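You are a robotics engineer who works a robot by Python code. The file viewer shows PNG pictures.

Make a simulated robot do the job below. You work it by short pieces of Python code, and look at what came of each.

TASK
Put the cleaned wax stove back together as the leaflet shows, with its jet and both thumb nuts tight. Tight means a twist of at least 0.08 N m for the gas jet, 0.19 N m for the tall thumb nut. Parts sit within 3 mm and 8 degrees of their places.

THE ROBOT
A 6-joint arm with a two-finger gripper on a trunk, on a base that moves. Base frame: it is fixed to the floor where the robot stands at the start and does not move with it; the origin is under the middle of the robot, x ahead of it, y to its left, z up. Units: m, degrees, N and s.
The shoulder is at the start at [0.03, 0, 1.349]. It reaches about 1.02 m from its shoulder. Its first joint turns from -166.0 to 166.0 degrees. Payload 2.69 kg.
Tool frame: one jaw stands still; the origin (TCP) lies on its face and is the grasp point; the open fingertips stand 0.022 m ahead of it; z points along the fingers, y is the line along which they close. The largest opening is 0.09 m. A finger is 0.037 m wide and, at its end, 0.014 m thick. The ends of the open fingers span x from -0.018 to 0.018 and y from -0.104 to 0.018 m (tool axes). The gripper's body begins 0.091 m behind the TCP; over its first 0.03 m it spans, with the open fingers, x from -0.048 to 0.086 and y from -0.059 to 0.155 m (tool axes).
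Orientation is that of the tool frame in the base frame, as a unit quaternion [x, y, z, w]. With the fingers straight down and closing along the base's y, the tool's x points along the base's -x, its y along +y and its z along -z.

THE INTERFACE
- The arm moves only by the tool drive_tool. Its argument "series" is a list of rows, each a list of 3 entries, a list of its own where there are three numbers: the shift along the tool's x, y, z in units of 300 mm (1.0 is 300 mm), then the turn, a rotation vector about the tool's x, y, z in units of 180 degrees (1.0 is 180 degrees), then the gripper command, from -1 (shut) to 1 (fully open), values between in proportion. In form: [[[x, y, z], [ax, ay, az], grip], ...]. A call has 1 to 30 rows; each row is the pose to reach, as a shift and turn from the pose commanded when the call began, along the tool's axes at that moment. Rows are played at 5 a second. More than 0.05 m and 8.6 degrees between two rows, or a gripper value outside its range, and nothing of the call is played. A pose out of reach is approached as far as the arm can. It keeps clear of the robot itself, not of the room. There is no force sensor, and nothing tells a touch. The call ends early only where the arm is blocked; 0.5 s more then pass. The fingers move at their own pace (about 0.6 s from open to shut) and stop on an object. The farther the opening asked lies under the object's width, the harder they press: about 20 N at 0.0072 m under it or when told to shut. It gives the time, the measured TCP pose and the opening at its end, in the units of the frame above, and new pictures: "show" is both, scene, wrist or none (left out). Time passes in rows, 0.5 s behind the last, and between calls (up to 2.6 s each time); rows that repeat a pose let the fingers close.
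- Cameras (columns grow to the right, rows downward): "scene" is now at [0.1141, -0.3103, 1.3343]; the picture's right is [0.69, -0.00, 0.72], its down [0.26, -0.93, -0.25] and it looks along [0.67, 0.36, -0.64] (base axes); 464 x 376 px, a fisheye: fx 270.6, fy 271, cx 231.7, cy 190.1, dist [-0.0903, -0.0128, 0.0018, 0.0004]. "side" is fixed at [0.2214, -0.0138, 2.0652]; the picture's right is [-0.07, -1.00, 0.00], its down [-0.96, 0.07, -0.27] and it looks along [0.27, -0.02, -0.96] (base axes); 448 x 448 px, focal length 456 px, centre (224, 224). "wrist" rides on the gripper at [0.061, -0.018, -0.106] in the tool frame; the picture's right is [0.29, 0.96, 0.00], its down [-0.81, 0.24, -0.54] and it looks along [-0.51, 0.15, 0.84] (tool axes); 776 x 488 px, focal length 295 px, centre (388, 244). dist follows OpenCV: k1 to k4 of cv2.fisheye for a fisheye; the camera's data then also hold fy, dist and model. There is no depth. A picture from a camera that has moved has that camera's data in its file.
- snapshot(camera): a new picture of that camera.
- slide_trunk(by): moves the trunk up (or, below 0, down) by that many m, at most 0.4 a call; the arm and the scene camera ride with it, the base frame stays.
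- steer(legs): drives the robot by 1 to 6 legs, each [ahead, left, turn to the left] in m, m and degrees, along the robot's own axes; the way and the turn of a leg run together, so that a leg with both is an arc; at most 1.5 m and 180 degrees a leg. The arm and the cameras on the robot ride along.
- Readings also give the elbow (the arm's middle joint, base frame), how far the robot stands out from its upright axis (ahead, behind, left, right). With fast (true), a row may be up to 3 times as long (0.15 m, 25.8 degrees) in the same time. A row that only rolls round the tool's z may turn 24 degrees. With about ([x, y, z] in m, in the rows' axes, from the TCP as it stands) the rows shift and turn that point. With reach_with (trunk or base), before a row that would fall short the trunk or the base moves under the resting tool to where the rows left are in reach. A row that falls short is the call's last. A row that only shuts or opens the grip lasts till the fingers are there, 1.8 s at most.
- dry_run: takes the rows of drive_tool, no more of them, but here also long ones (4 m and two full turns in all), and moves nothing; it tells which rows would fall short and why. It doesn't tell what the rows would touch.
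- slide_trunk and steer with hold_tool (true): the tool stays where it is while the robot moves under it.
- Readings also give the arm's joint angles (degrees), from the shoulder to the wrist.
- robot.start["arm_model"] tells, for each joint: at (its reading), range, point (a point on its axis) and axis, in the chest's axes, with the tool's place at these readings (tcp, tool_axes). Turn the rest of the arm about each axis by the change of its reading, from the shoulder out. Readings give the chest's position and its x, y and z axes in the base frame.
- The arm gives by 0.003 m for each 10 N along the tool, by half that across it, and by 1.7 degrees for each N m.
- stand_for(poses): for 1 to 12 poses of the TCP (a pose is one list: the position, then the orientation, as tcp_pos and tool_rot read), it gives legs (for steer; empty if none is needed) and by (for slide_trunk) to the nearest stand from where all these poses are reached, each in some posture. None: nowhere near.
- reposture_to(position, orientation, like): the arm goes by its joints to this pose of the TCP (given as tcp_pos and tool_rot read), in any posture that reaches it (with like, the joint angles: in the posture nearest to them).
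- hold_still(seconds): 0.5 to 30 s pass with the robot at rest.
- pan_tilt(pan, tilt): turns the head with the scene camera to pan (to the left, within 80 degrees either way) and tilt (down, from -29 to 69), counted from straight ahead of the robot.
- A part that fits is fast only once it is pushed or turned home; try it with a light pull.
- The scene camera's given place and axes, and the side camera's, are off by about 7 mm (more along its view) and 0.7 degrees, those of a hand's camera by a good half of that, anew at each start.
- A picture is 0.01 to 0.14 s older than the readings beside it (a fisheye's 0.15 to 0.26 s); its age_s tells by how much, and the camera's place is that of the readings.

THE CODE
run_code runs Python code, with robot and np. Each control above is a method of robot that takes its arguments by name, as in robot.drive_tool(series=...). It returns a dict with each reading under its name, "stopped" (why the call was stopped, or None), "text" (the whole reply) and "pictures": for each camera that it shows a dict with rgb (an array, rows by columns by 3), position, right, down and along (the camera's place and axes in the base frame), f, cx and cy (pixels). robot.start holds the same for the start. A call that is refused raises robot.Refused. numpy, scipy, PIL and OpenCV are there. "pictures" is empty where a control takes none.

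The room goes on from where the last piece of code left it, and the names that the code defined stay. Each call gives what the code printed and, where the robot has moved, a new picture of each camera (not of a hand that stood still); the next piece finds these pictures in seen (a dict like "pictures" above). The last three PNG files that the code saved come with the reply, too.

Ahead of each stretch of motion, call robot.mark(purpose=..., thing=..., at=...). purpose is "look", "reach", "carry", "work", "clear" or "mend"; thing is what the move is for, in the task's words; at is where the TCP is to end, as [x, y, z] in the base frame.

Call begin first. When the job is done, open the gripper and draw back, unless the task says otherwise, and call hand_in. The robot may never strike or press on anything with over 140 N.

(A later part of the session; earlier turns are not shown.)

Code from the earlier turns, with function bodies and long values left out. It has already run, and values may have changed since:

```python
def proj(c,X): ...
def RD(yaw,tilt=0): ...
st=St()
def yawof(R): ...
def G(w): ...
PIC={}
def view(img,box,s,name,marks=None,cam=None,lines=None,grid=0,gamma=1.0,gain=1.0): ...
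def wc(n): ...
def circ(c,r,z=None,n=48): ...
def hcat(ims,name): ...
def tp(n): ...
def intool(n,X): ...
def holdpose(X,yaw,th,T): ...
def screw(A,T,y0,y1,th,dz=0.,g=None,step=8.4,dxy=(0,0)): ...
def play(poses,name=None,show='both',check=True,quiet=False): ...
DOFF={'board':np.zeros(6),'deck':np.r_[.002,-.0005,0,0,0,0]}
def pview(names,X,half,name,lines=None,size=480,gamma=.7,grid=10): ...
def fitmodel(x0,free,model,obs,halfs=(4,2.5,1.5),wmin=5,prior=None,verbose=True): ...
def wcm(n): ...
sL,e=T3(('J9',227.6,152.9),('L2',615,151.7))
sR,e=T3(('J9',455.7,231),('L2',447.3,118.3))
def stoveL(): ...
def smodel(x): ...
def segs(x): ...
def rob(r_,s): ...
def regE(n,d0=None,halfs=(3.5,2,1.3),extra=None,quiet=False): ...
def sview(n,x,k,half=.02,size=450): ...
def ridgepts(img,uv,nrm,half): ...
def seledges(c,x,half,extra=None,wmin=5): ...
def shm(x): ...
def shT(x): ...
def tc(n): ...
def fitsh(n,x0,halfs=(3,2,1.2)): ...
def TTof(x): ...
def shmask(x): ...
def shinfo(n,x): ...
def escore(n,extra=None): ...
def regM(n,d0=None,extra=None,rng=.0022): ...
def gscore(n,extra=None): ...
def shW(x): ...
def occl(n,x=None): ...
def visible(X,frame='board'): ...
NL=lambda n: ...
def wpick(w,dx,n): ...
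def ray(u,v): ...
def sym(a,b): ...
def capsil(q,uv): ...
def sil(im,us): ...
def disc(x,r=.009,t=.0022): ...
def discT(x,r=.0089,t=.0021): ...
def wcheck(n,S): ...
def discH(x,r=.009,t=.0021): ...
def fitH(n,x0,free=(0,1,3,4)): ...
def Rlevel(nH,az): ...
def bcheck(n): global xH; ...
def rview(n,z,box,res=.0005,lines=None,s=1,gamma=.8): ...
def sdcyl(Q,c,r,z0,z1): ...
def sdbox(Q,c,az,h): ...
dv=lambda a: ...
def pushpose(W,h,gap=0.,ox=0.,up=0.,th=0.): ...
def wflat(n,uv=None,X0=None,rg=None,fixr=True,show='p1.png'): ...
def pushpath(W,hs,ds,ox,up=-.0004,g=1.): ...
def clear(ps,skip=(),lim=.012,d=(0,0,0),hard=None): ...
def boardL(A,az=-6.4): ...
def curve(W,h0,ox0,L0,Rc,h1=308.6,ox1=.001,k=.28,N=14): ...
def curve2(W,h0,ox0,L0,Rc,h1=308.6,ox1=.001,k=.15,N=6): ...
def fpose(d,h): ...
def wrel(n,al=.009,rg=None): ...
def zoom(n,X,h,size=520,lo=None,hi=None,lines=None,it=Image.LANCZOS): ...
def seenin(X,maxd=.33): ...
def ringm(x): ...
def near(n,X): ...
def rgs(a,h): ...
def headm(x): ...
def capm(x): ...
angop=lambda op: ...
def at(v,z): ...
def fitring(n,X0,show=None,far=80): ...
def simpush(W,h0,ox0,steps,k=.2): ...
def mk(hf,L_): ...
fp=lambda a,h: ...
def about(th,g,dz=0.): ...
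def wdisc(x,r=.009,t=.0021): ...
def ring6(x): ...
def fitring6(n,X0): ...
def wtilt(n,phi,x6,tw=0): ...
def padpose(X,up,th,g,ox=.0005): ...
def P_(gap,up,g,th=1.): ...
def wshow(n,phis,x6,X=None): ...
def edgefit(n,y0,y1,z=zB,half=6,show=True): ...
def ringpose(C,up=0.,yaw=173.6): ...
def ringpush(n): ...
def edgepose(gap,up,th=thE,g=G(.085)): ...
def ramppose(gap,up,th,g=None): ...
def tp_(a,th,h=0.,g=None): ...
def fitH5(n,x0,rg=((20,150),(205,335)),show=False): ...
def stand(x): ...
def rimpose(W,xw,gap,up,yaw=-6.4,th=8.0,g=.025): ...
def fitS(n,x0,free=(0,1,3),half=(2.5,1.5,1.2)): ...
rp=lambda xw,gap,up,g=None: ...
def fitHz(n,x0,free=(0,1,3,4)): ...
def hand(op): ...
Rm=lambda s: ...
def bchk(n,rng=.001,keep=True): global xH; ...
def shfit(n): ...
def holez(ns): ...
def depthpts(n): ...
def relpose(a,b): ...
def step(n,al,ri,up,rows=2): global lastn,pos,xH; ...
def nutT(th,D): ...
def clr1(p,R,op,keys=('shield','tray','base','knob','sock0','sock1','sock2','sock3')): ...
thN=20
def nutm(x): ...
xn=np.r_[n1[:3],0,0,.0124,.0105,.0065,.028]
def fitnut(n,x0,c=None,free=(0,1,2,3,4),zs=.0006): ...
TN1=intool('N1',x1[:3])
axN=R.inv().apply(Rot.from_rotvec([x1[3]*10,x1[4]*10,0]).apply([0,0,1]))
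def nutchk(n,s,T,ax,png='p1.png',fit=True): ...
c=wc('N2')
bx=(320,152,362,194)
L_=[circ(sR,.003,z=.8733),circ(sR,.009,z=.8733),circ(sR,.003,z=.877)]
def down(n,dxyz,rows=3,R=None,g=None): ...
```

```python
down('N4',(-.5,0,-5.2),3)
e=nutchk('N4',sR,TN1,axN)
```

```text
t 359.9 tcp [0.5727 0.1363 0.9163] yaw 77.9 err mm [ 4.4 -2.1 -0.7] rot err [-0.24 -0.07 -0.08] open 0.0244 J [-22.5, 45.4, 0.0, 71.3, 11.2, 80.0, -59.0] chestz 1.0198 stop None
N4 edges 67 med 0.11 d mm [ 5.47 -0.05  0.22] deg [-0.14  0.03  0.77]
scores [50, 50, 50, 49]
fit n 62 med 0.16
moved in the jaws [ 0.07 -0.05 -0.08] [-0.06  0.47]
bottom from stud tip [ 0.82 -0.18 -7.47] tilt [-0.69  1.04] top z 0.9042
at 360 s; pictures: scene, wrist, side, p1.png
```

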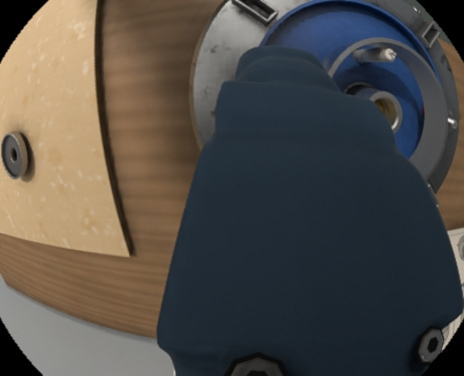

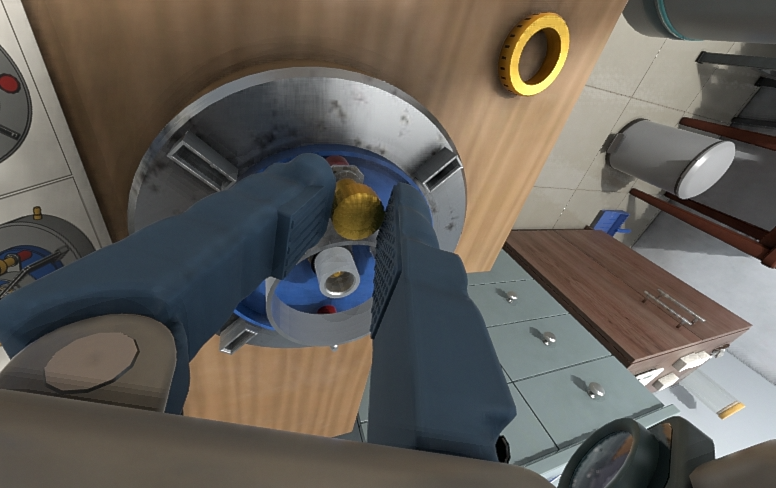

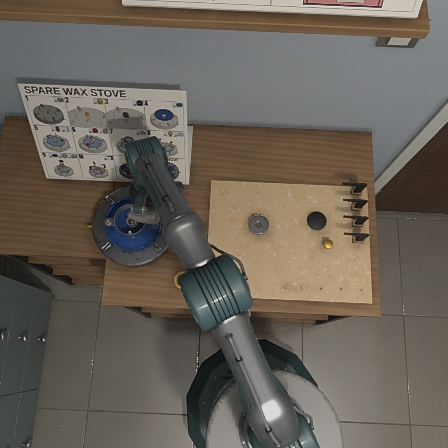

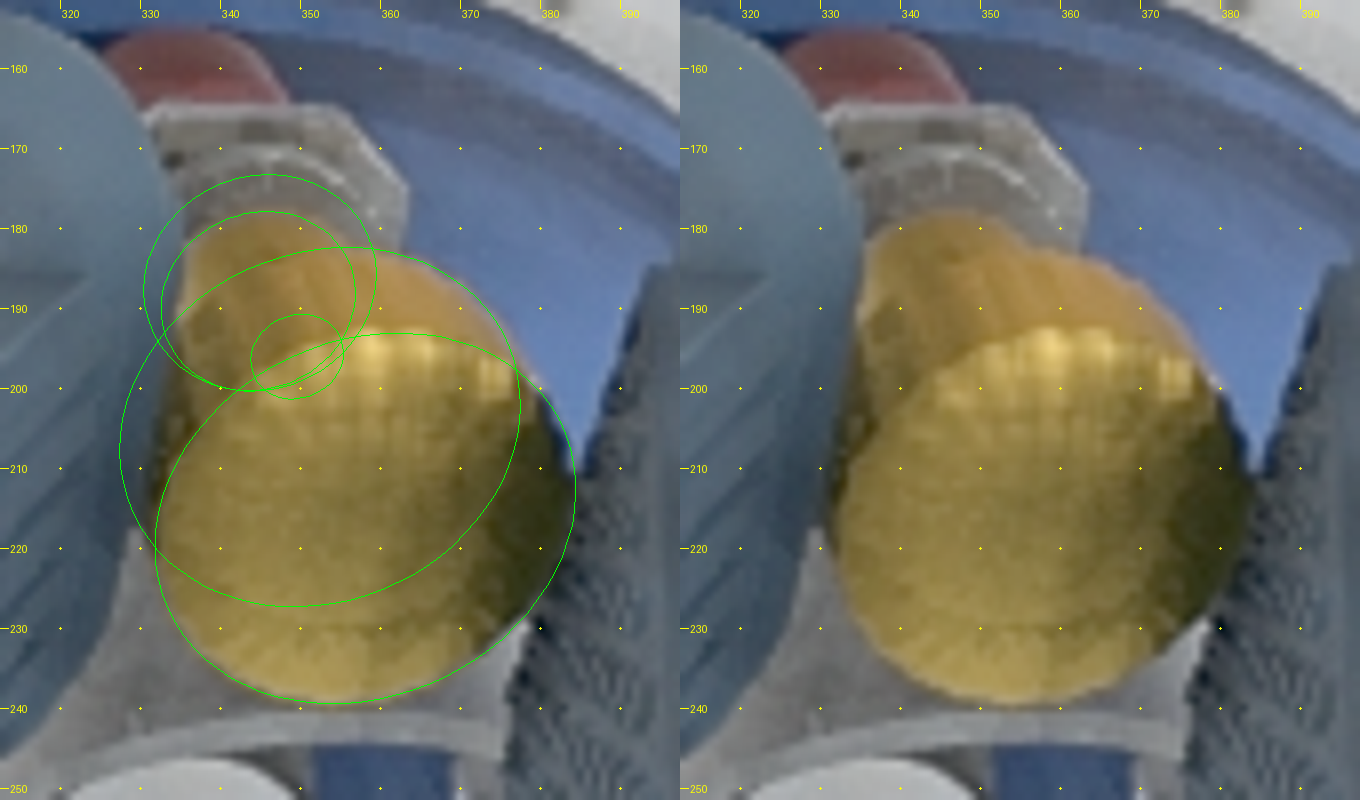

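```python
for n,e in PIC.items():
    if 'd' in e and n[0] in 'TSIKUWABN' and e['p'][1]>.1 and abs(e['d'][5])>.005 and e['R'].apply([0,0,1])[2]<-.8:
        print(n,np.round(e['p']*1e3),'yaw %.0f'%yawof(e['R']),'th %.0f'%np.degrees(np.arcsin(e['R'].apply([0,1,0])[2])),np.round(e['d'][:3]*1e3,1),np.round((np.array(e['r']['tcp_pos'])-e['p'])*1e3,1))
```

```text
T7 [554. 271. 869.] yaw 22 th 0 [1.9 1.1 2. ] [ 1.5 -1.   0.5]
K5 [680. 208. 929.] yaw -3 th 0 [5.9 0.6 1.5] [ 5.5 -2.8  2. ]
U1 [574. 212. 898.] yaw 25 th 0 [ 3.3  0.7 -2.1] [ 3.4 -2.5 -0.4]
U2 [575. 211. 895.] yaw 25 th 0 [ 3.4  0.8 -1.3] [ 2.3 -2.8 -1. ]
U3 [575. 211. 885.] yaw 25 th 0 [3.1 0.8 0.6] [ 3.  -1.   0.8]
U4 [574. 212. 940.] yaw 25 th 0 [2.5 0.6 0.5] [ 2.4 -1.8 -0. ]
W2 [625. 197. 923.] yaw -93 th 1 [6.4 0.1 1.1] [ 4.2 -2.   1.1]
W3 [623. 198. 919.] yaw -93 th 1 [5.1 0.4 0.6] [ 3.1 -2.   1.7]
W4 [624. 198. 913.] yaw -93 th 1 [4.8 0.7 0.1] [ 3.1 -2.6 -0. ]
W5 [624. 198. 908.] yaw -93 th 1 [6.3 1.1 0.5] [ 4.7 -1.1  2. ]
W6 [624. 197. 897.] yaw -93 th 1 [6.2 0.  1.6] [ 4.5 -2.4  3. ]
W7 [625. 197. 942.] yaw -93 th 1 [7.1 1.3 0.6] [ 6.8 -1.6  0.5]
A11 [576. 268. 900.] yaw 86 th 9 [3.8 0.3 1. ] [ 5.  -1.8  1.3]
A12 [577. 268. 898.] yaw 86 th 9 [ 3.1 -0.  -0.1] [ 4.7 -2.7  0.3]
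A13 [577. 268. 898.] yaw 86 th 9 [ 2.6  0.3 -0.1] [ 4.2 -2.5  0.3]
A14 [577. 267. 896.] yaw 86 th 9 [ 3.6 -0.4  0.4] [ 4.9 -2.3  0.3]
A15 [577. 267. 893.] yaw 86 th 9 [ 3.   0.1 -0.3] [ 4.2 -1.5 -0.4]
A16 [576. 268. 933.] yaw 86 th 9 [ 3.1  0.6 -0.7] [ 4.8 -1.2 -0.3]
N2 [569. 138. 929.] yaw 78 th 20 [ 4.2 -0.2 -0.5] [ 4.5 -1.7 -0.1]
N3 [569. 138. 922.] yaw 78 th 20 [ 4.8 -0.1 -0.6] [ 4.3 -2.1 -0.3]
N4 [568. 138. 917.] yaw 78 th 20 [ 5.5 -0.   0.2] [ 4.4 -2.1 -0.7]
at 360 s; pictures: none, as the robot has not moved
```

```python
A=st.p+st.R.apply(TN1)+[-.0003,-.0002,0]; print(A)
ps=screw(A,TN1,78,-84,thN,dz=-.0012)
clear(ps,skip=('n1','sR'),d=(.0052,.0001,.0006))
robot.mark(purpose='work',thing='tall thumb nut',at=[float(a) for a in ps[-1][0]])
play(ps,'N5')
regM('N5',extra=occl('N5'),rng=.0015)
e=nutchk('N5',sR,TN1,axN)
```

```text
[0.576  0.1367 0.904 ]
20 rows; fix-shield -0.0@17, mov-shield 6.1@19
t 364.3 tcp [0.5875 0.1372 0.917 ] yaw -84.0 err mm [ 3.3 -0.6  1.2] rot err [-0.31  0.01 -0.05] open 0.024 J [-29.1, 29.2, 0.0, 101.3, -15.1, 32.0, 124.9] chestz 1.0193 stop None
N5 edges 77 med 0.11 d mm [5.62 0.04 1.15] deg [-0.04  0.13  0.78]
scores [62, 62, 62, 61]
fit n 58 med 0.17
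moved in the jaws [ 0.09  0.33 -0.22] [0.42 0.09]
bottom from stud tip [-0.23  0.32 -7.72] tilt [ 1.08 -0.6 ] top z 0.9040
at 364 s; pictures: scene, wrist, side, p1.png
```

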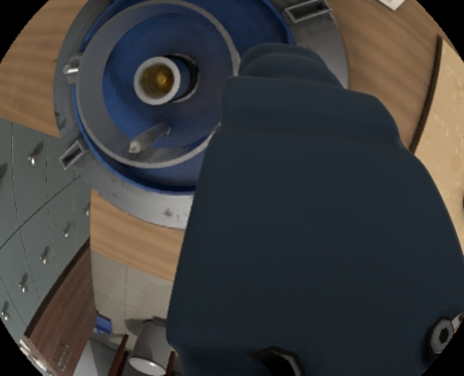

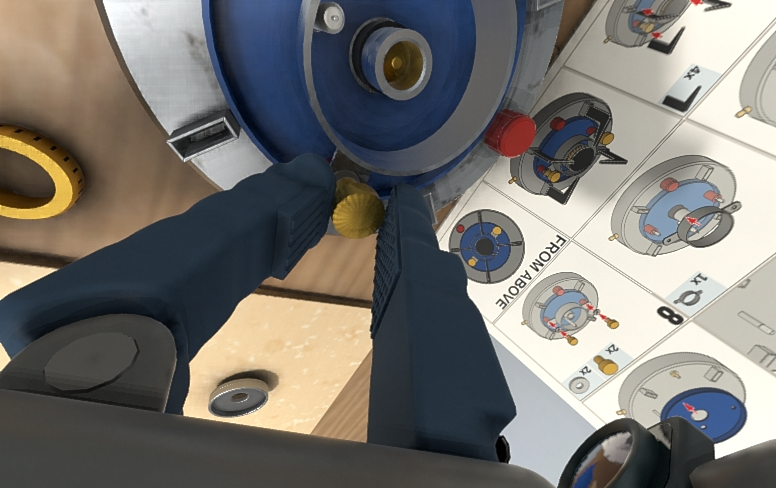

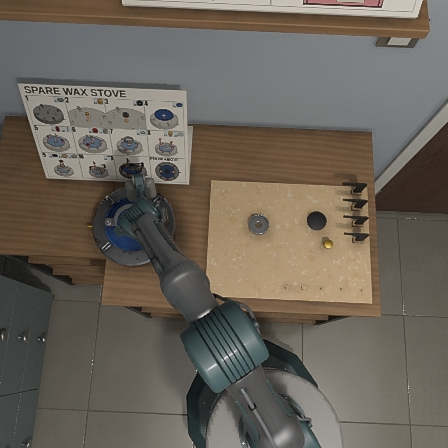

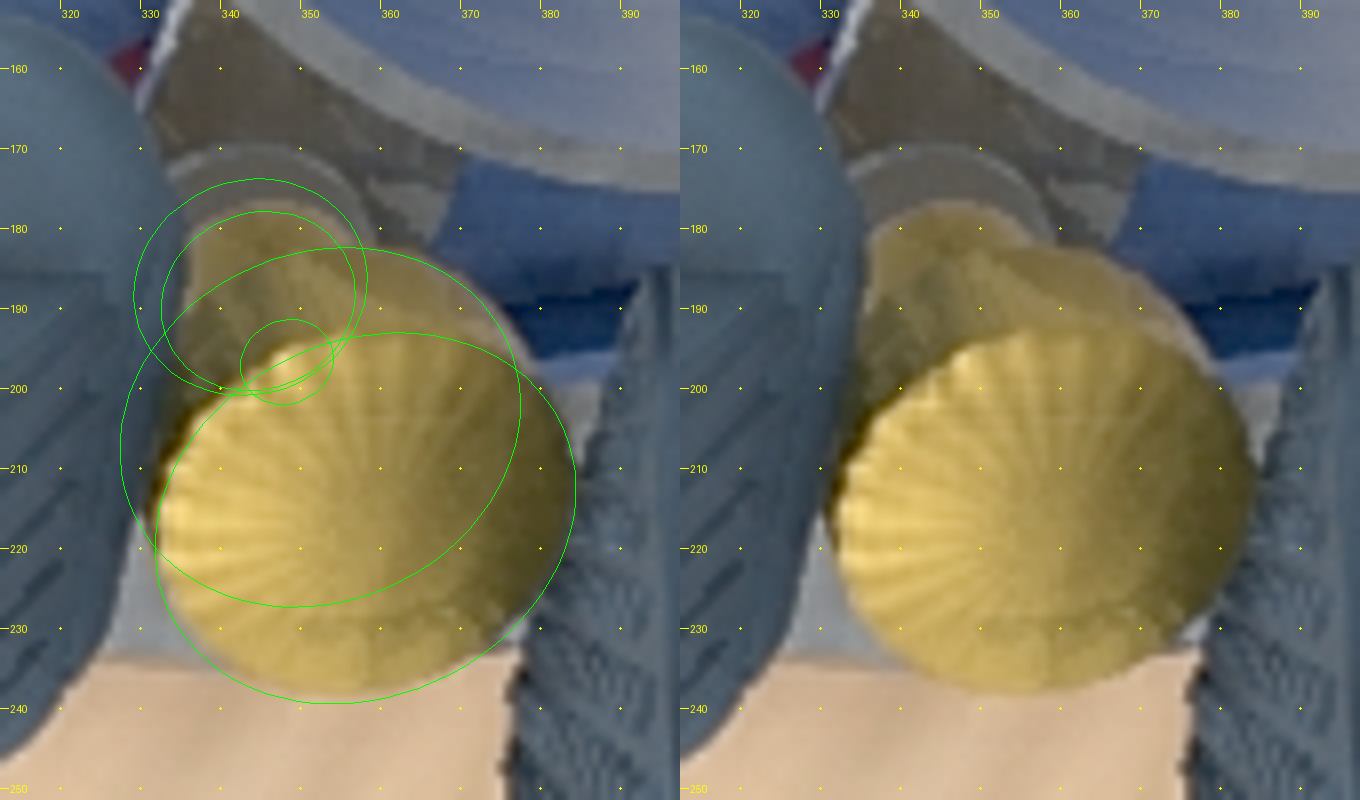

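```python
def back(s,ztop,y1,th1,D,d1,op=.030,lift=.003,gap=.0014,Tf=None):
    "let go of the nut and swing back round it on a cone to the start of the next stroke"
    Tf=Tf or nutT
    y0=yawof(st.R); th0=np.degrees(np.arcsin(st.R.apply([0,1,0])[2])); p0=st.p.copy(); h=RD(y0).apply([0,1,0])
    ps=[(p0+h*.0004+[0,0,.0004],st.R,G(op)),(p0+h*.001+[0,0,lift*.6],st.R,G(op))]
    T1=Tf(th1,D); T0=Tf(th0,D); A0=p0+st.R.apply(T0); A1=np.array([s[0],s[1],ztop])-d1
    n=int(np.ceil(np.hypot(y1-y0,th1-th0)/8.4))
    for i in range(1,n+1):
        u=i/n; th=th0+(th1-th0)*u; y=y0+(y1-y0)*u; L=lift*min(1,(n-i)/1.6)
        a=A0+(A1-A0)*u; a[2]=max(a[2],A1[2])+L if i<n else A1[2]
        p,R=holdpose(a,y,th,Tf(th,D)); ps.append((p+RD(y).apply([0,gap,0]),R,G(op)))
    return ps
def nutfree(n,s,z0,png='p1.png',rng=.0015):
    regM(n,extra=occl(n),rng=rng)
    x=np.r_[s[0],s[1],z0,0,0,xn[5:]]; c=wcm(n)
    x=fitmodel(x,(0,1,2),nutm,[(c,'t',(200,400),0,2),(c,'t',(50,150),0,None),(c,'hb',(40,100),0,2),(c,'sb',(70,150),0,2)],halfs=(3,2,1.5),wmin=3,prior=lambda y:(y[:2]-s[:2])/.0003*1.)
    T=intool(n,x[:3]); th=np.arcsin(PIC[n]['R'].apply([0,1,0])[2]); p,R=tp(n)
    print('nut top',np.round((x[:2]-s[:2])*1e3,2),'z %.4f'%x[2],'in tool',np.round(T*1e3,2),'tip z %.4f'%(p+R.apply([0,0,.022]))[2])
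    L_=list(nutm(x).values())[:3]+[circ(s,.009,z=.8733)]
    u,v=proj(c,x[:3])[0]; bx=(int(u)-45,int(v)-65,int(u)+40,int(v)+35)
    hcat([view(c['rgb'],bx,7,None,cam=c,lines=L_,grid=10,gamma=.65,gain=1.2),view(c['rgb'],bx,7,None,grid=10,gamma=.65,gain=1.2)],png); return x
ps=back(sR,.9038,80,24,.0058,np.array([.0048,-.0001,-.0004]))
clear(ps,skip=('n1','sR'),d=(.0052,.0001,.0003))
play(ps,'N6')
xq=nutfree('N6',sR,.9038)
```

```text
22 rows; fix-shield 2.5@0, mov-shield 7.1@21
t 369.5 tcp [0.573  0.1354 0.919 ] yaw 80.0 err mm [ 4.2 -2.7  0.3] rot err [0.05 0.08 0.04] open 0.0298 J [-21.8, 47.9, 0.0, 67.3, 12.5, 85.4, -61.4] chestz 1.02 stop None
N6 edges 79 med 0.11 d mm [ 4.32 -0.4   0.48] deg [-0.06  0.02  0.71]
scores [60, 59, 59, 59]
fit n 88 med 0.28
nut top [0.35 0.3 ] z 0.9036 in tool [ -0.65 -14.1   10.71] tip z 0.8990
at 370 s; pictures: scene, wrist, side, p1.png
```

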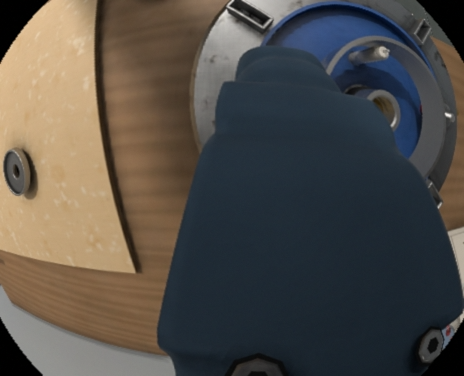

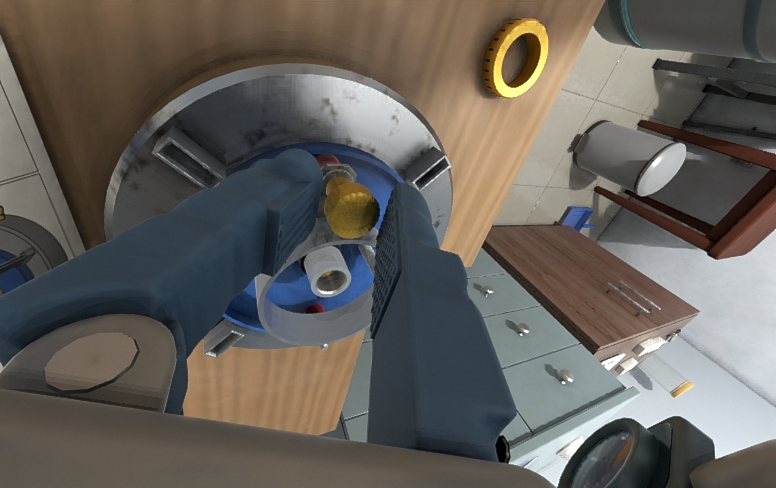

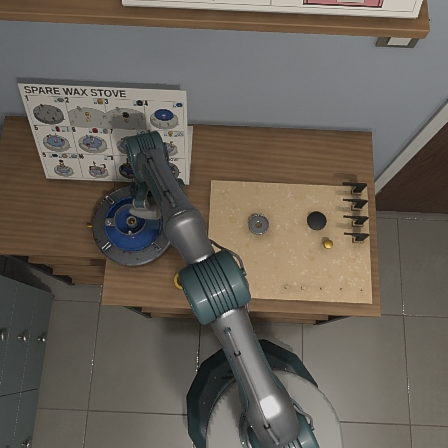

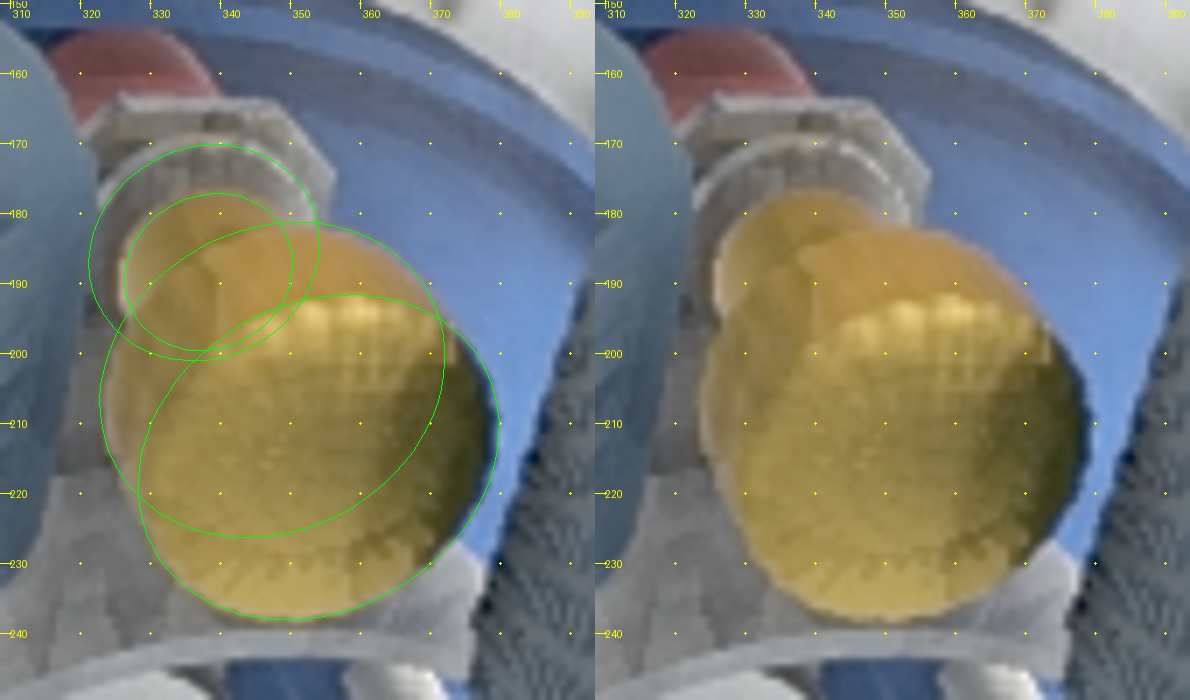

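```python
def fwd(n,s,ztop,D,y1,ask,dEnd,dz=-.00045,Tf=None,d0=None):
    Tf=Tf or nutT
    y0=yawof(st.R); th=np.degrees(np.arcsin(st.R.apply([0,1,0])[2])); T=Tf(th,D)
    d0=(PIC[n]['d'][:3] if d0 is None else d0); A=np.array([s[0],s[1],ztop])-d0
    p,R=holdpose(A,y0,th,T); ps=[(p,R,st.g),(p,R,G(ask)),(p,R,G(ask))]
    dd=d0-np.array(dEnd)
    return ps+screw(A,T,y0,y1,th,dz=dz+dd[2],g=G(ask),dxy=dd[:2])
sRn=sR+[.0002,.0002,0]
ps=fwd('N6',sRn,.9036,.0064,-86,.019,(.0055,0,.0008),d0=np.array([.0045,-.0003,.0002]))
clear(ps,skip=('n1','sR'),d=(.005,0,.0003))
play(ps,'N7')
xq=nutfree('N7',sR,.9032)
```

```text
23 rows; fix-shield 0.6@20, mov-shield 4.8@22
t 374.7 tcp [0.5854 0.1374 0.9179] yaw -86.5 err mm [2.7 0.1 1.7] rot err [-0.17  0.07 -0.47] open 0.0241 J [-30.2, 28.0, 0.0, 104.4, -23.1, 27.8, 135.3] chestz 1.0204 stop None
N7 edges 72 med 0.12 d mm [5.4  0.62 1.84] deg [-0.07  0.09  0.59]
scores [54, 53, 53, 53]
fit n 59 med 0.27
nut top [0.34 0.37] z 0.9028 in tool [ -0.39 -12.1   11.35] tip z 0.8979
at 375 s; pictures: scene, wrist, side, p1.png
```

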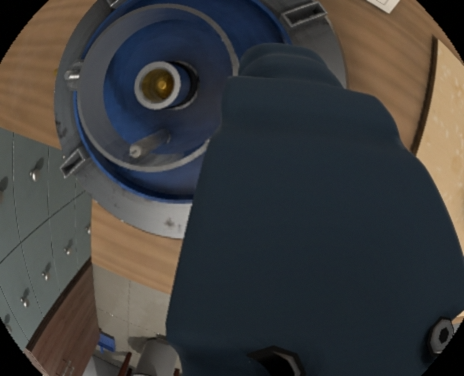

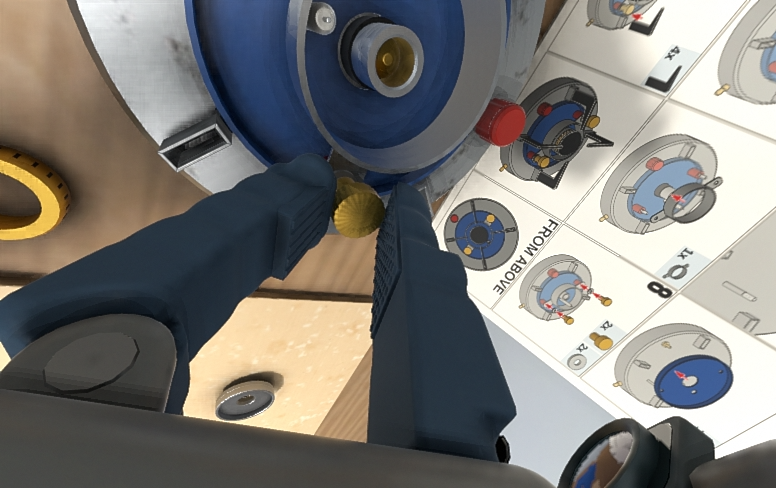

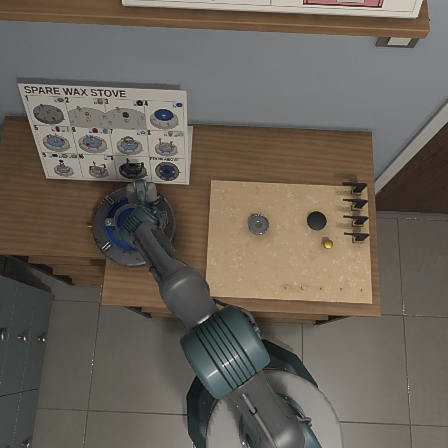

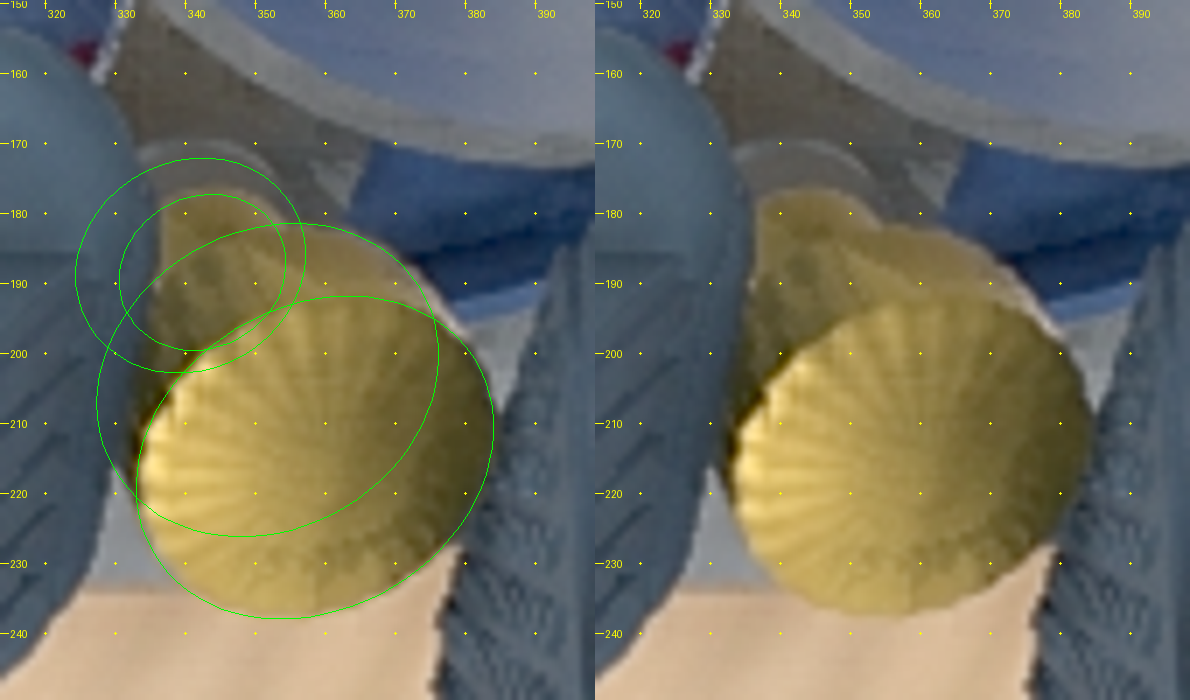

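```python
ps=back(sRn,.9029,82,24,.0064,np.array([.0045,-.0003,.0003]))
clear(ps,skip=('n1','sR'),d=(.005,0,.0003))
play(ps,'N8')
xq=nutfree('N8',sR,.9029)
```

```text
22 rows; fix-shield 2.9@20, mov-shield 5.7@21
t 379.9 tcp [0.573  0.1363 0.9163] yaw 81.9 err mm [ 4.  -2.  -0.2] rot err [-0.3  -0.   -0.06] open 0.0299 J [-22.2, 48.5, 0.0, 66.5, 11.6, 85.9, -62.5] chestz 1.0196 stop None
N8 edges 73 med 0.14 d mm [ 5.24 -0.25 -0.1 ] deg [-0.23  0.1   0.74]
scores [56, 55, 55, 55]
fit n 83 med 0.27
nut top [0.43 0.27] z 0.9030 in tool [  0.09 -12.36   9.15] tip z 0.8963
at 380 s; pictures: scene, wrist, side, p1.png
```

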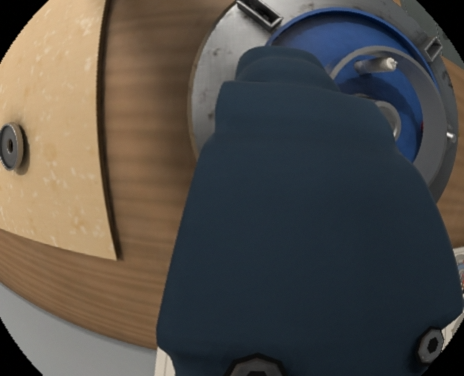

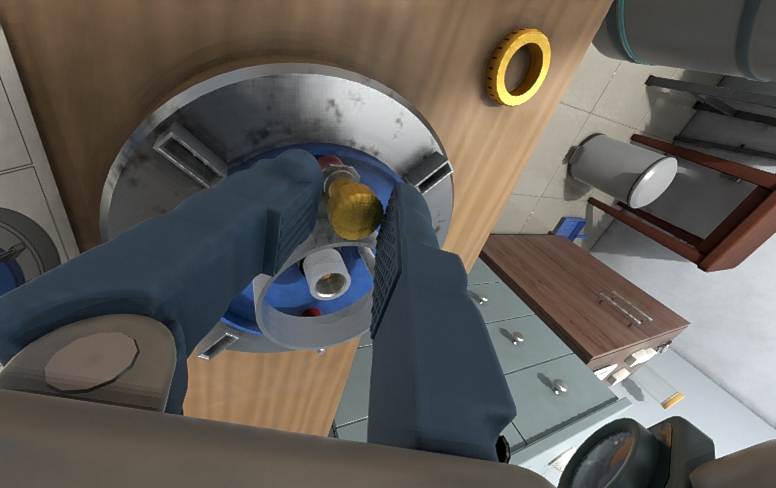

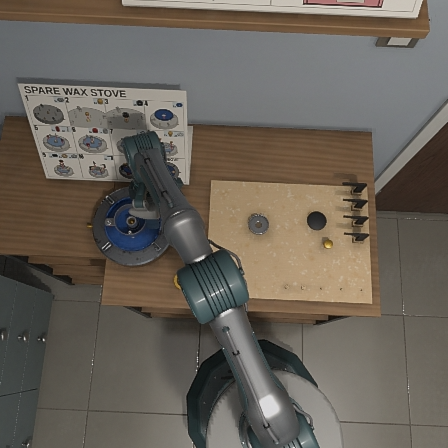

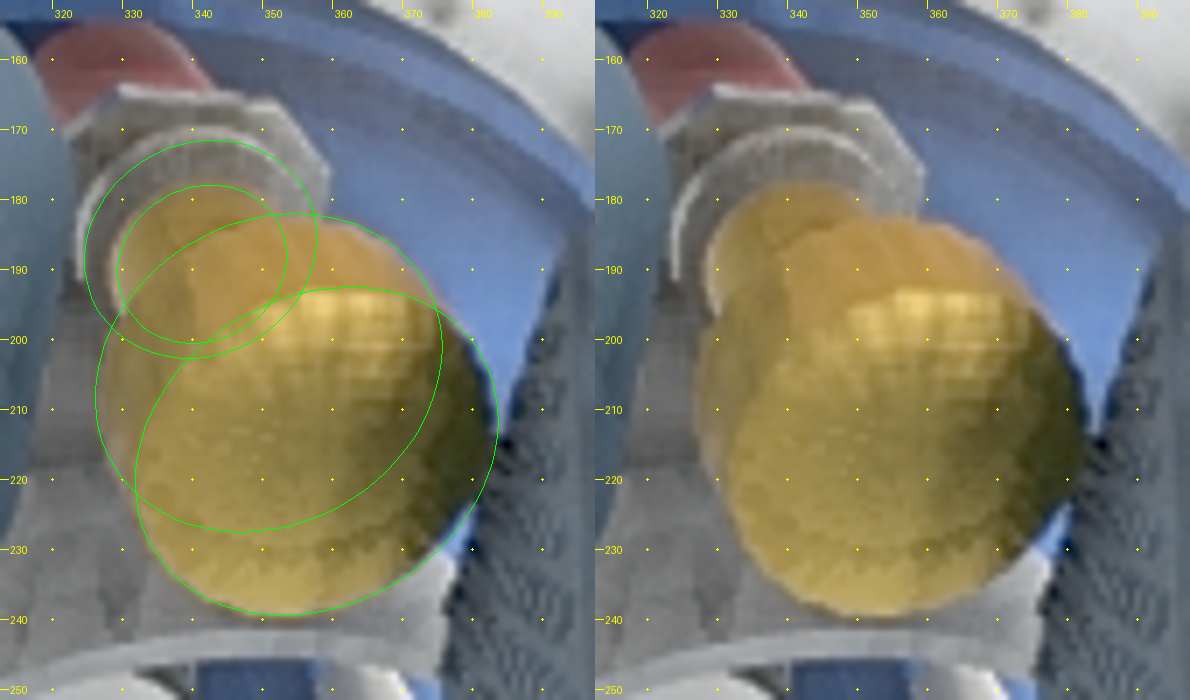

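```python
ps=fwd('N8',sRn,.9030,.0066,-87,.019,(.0055,.0003,.0012),d0=np.array([.005,-.0002,.0001]))
clear(ps,skip=('n1','sR'),d=(.005,0,.0005))
play(ps,'N9')
xq=nutfree('N9',sR,.9025)
```

```text
24 rows; fix-shield -0.4@21, mov-shield 3.8@1
t 385.2 tcp [0.5873 0.1347 0.9152] yaw -87.1 err mm [ 4.5 -2.2  0.2] rot err [-0.04  0.08 -0.11] open 0.0245 J [-30.1, 28.1, 0.0, 104.4, -23.7, 27.8, 136.4] chestz 1.0202 stop None
N9 edges 73 med 0.14 d mm [ 5.96 -0.35  1.14] deg [-0.05  0.13  0.84]
scores [54, 54, 54, 54]
fit n 62 med 0.22
nut top [0.3  0.29] z 0.9024 in tool [  0.88 -12.03   9.73] tip z 0.8960
at 385 s; pictures: scene, wrist, side, p1.png
```

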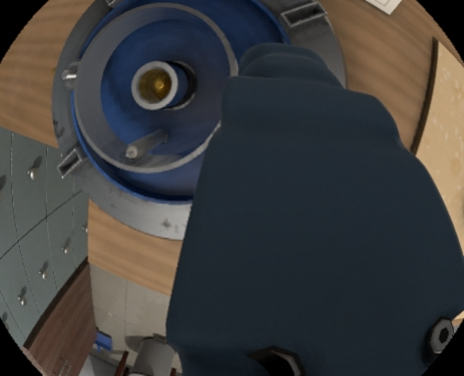

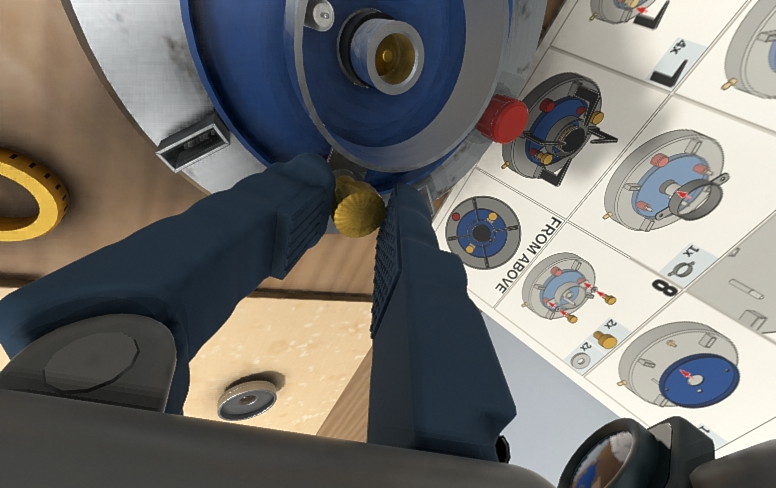

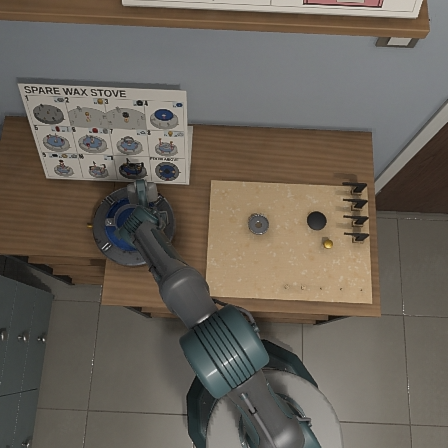

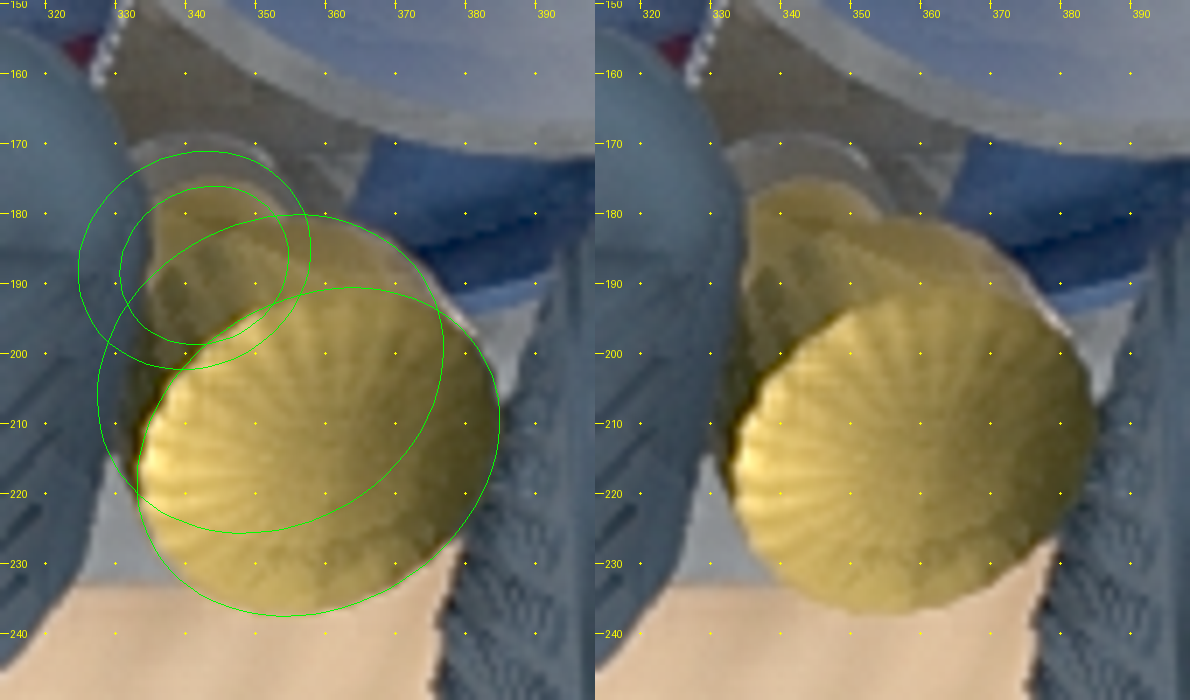

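```python
ps=back(sRn,.9024,82,24,.0058,np.array([.0048,-.0003,.0001]))
clear(ps,skip=('n1','sR'),d=(.005,0,.0003))
play(ps,'N10')
xq=nutfree('N10',sR,.9024)
```

```text
23 rows; fix-shield 3.2@21, mov-shield 5.7@22
t 390.4 tcp [0.5719 0.1373 0.9162] yaw 82.0 err mm [ 2.9 -0.9 -0.6] rot err [-0.03  0.06  0.05] open 0.0296 J [-22.3, 48.5, 0.0, 66.5, 11.9, 86.0, -62.9] chestz 1.0203 stop None
N10 edges 75 med 0.11 d mm [ 4.12  1.73 -0.27] deg [-0.13  0.07  0.75]
scores [57, 56, 56, 56]
fit n 86 med 0.27
nut top [0.37 0.35] z 0.9026 in tool [  1.82 -13.75   9.03] tip z 0.8964
at 390 s; pictures: scene, wrist, side, p1.png
```

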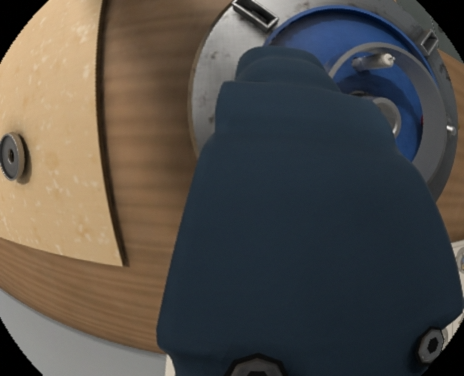

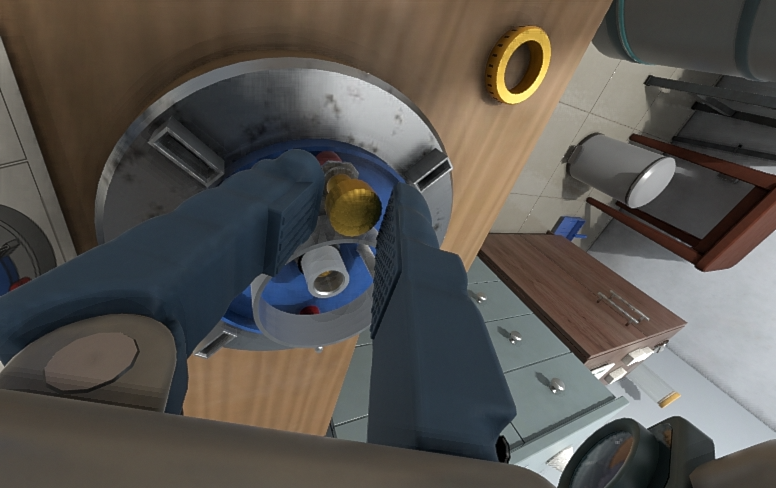

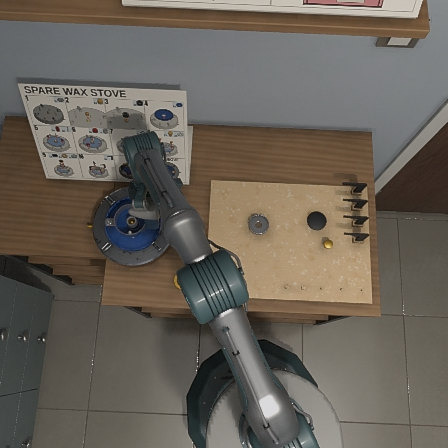

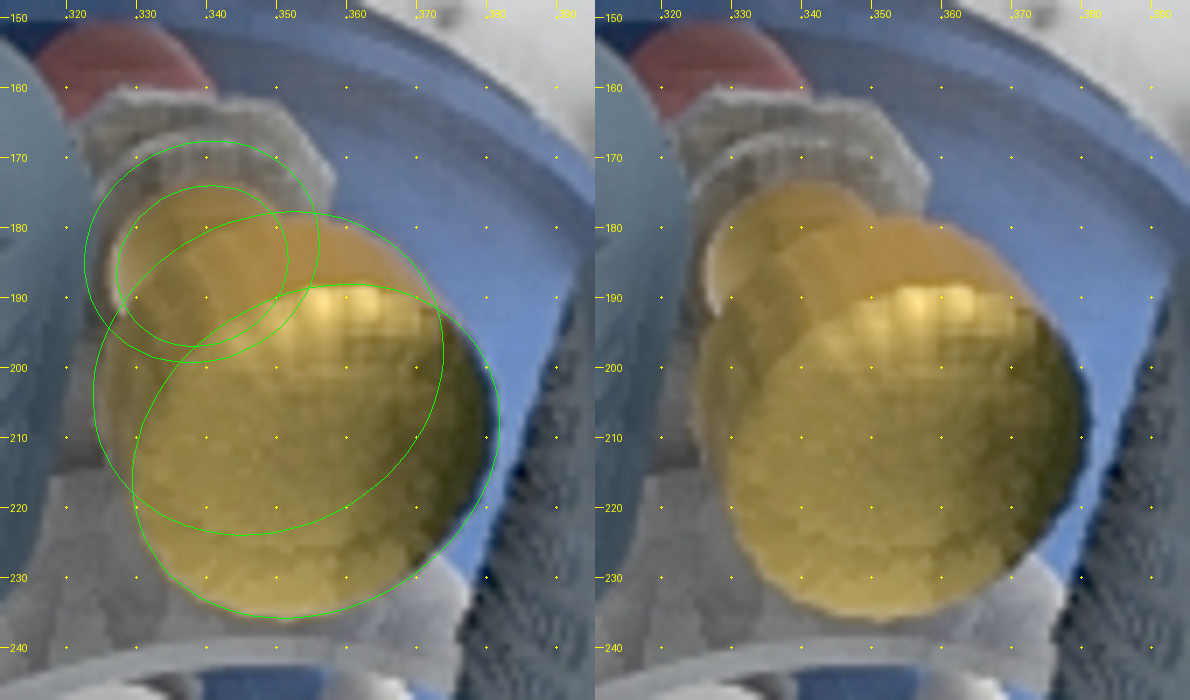

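```python
ps=fwd('N10',sRn,.9026,.0062,-87,.018,(.0057,.0001,.0012),d0=np.array([.0045,.0008,-.0001]))
clear(ps,skip=('n1','sR'),d=(.005,0,.0005))
play(ps,'N11')
xq=nutfree('N11',sR,.9021)
```

```text
24 rows; fix-shield -0.3@21, mov-shield 4.1@23
t 395.8 tcp [0.5854 0.1359 0.9164] yaw -87.1 err mm [ 3.  -1.2  1.4] rot err [-0.2   0.07 -0.14] open 0.0236 J [-30.3, 28.1, 0.0, 104.3, -24.0, 28.0, 136.9] chestz 1.0198 stop None
N11 edges 72 med 0.10 d mm [5.74 0.17 1.94] deg [-0.06  0.1   0.69]
scores [58, 57, 57, 56]
fit n 55 med 0.25
nut top [0.29 0.31] z 0.9020 in tool [  0.13 -12.01  10.99] tip z 0.8968
at 396 s; pictures: scene, wrist, side, p1.png
```

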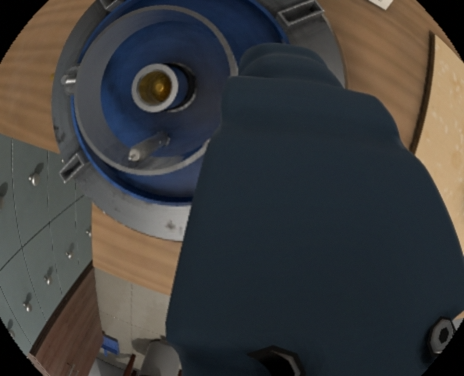

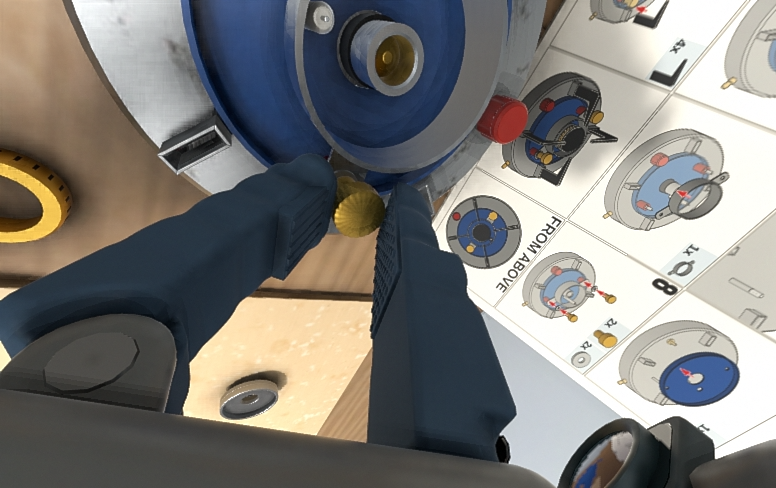

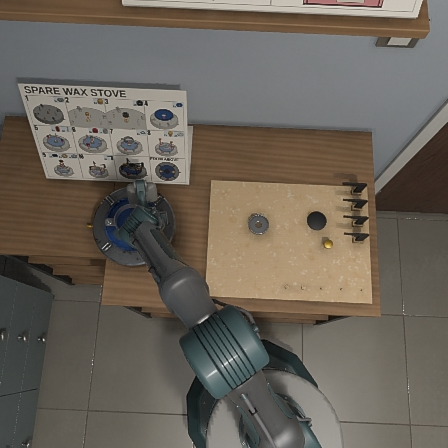

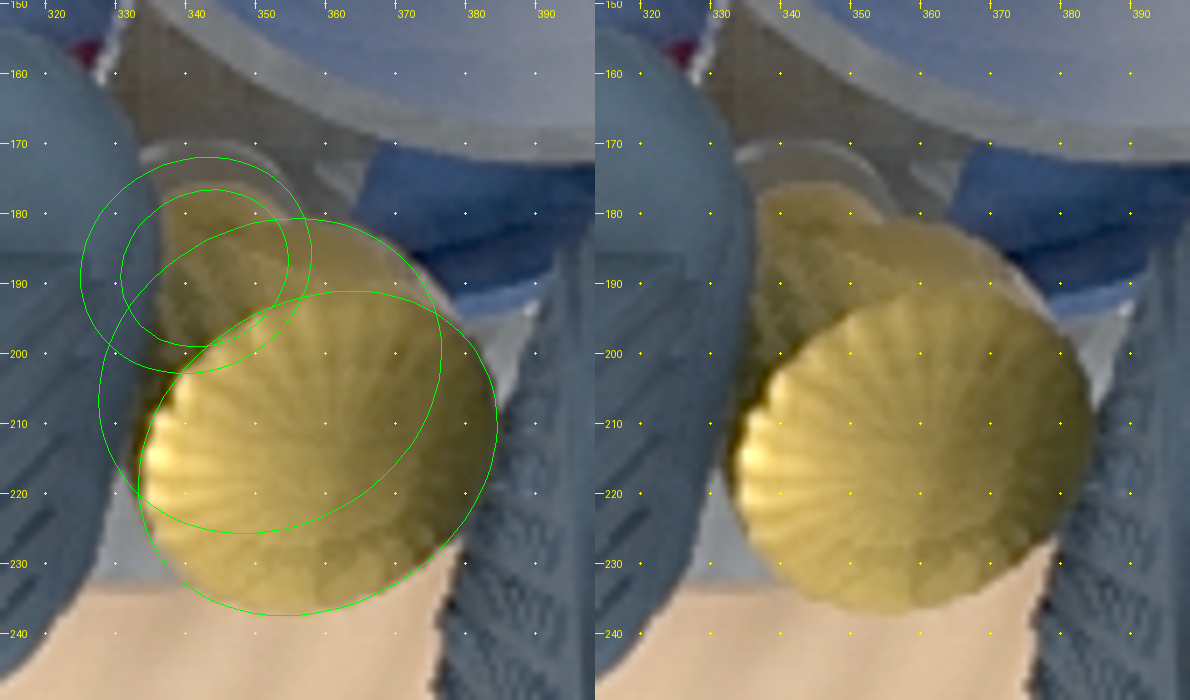

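```python
ps=back(sRn,.9021,82,24,.0056,np.array([.0046,.0002,0]))
clear(ps,skip=('n1','sR'),d=(.005,0,.0003))
play(ps,'N12')
xq=nutfree('N12',sR,.9021)
```

```text
23 rows; fix-shield 3.4@21, mov-shield 6.3@22
t 401.2 tcp [0.5728 0.1358 0.916 ] yaw 81.9 err mm [ 3.5 -1.9 -0.8] rot err [-0.15 -0.02 -0.09] open 0.0297 J [-22.1, 48.5, 0.0, 66.6, 11.8, 85.9, -62.8] chestz 1.0206 stop None
N12 edges 71 med 0.15 d mm [ 5.13  0.57 -0.03] deg [-0.08  0.04  0.68]
scores [54, 54, 53, 53]
fit n 84 med 0.20
nut top [0.4 0.3] z 0.9021 in tool [  0.38 -12.73  10.34] tip z 0.8966
at 401 s; pictures: scene, wrist, side, p1.png
```

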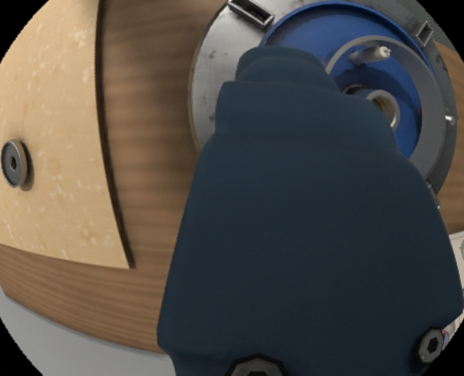

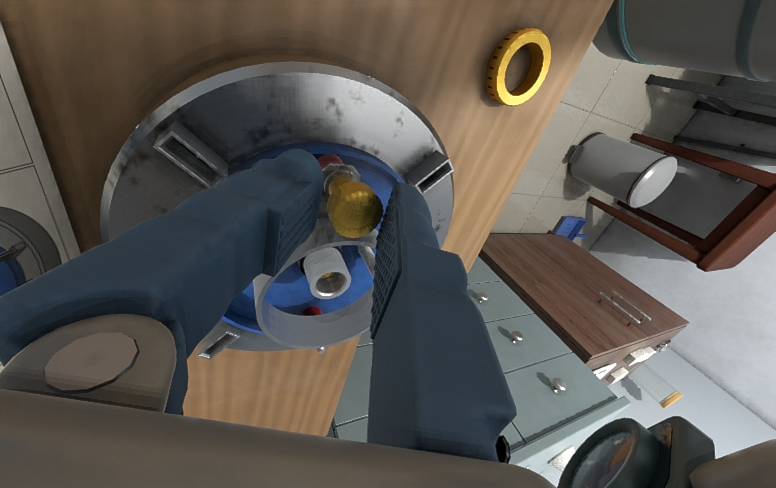

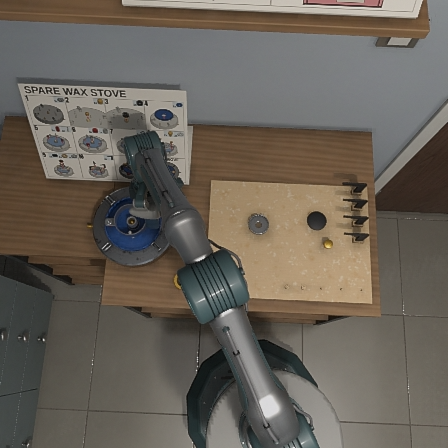

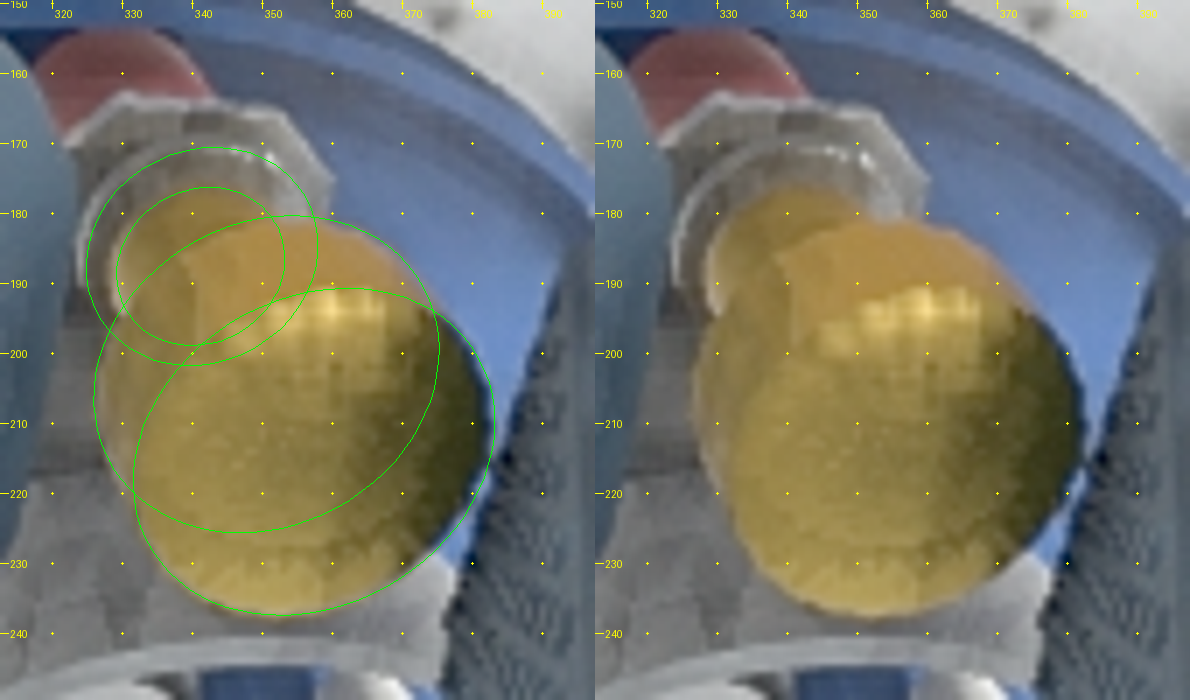

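```python
ps=fwd('N12',sRn,.9021,.0060,-87,.018,(.0057,.0001,.0013),d0=np.array([.005,.0004,0]))
clear(ps,skip=('n1','sR'),d=(.005,0,.0005))
play(ps,'N13')
xq=nutfree('N13',sR,.9016)
```

```text
24 rows; fix-shield -0.7@20, mov-shield 3.9@23
t 406.9 tcp [0.5861 0.136  0.915 ] yaw -86.9 err mm [ 3.8 -1.1  0.4] rot err [-0.42  0.07  0.14] open 0.0235 J [-30.3, 28.3, 0.0, 104.2, -23.9, 28.1, 136.6] chestz 1.0198 stop None
N13 edges 71 med 0.12 d mm [5.77 0.21 1.64] deg [-0.04  0.13  0.85]
scores [55, 55, 55, 54]
fit n 55 med 0.21
nut top [0.23 0.21] z 0.9015 in tool [  0.01 -11.94  10.83] tip z 0.8961
at 407 s; pictures: scene, wrist, side, p1.png
```

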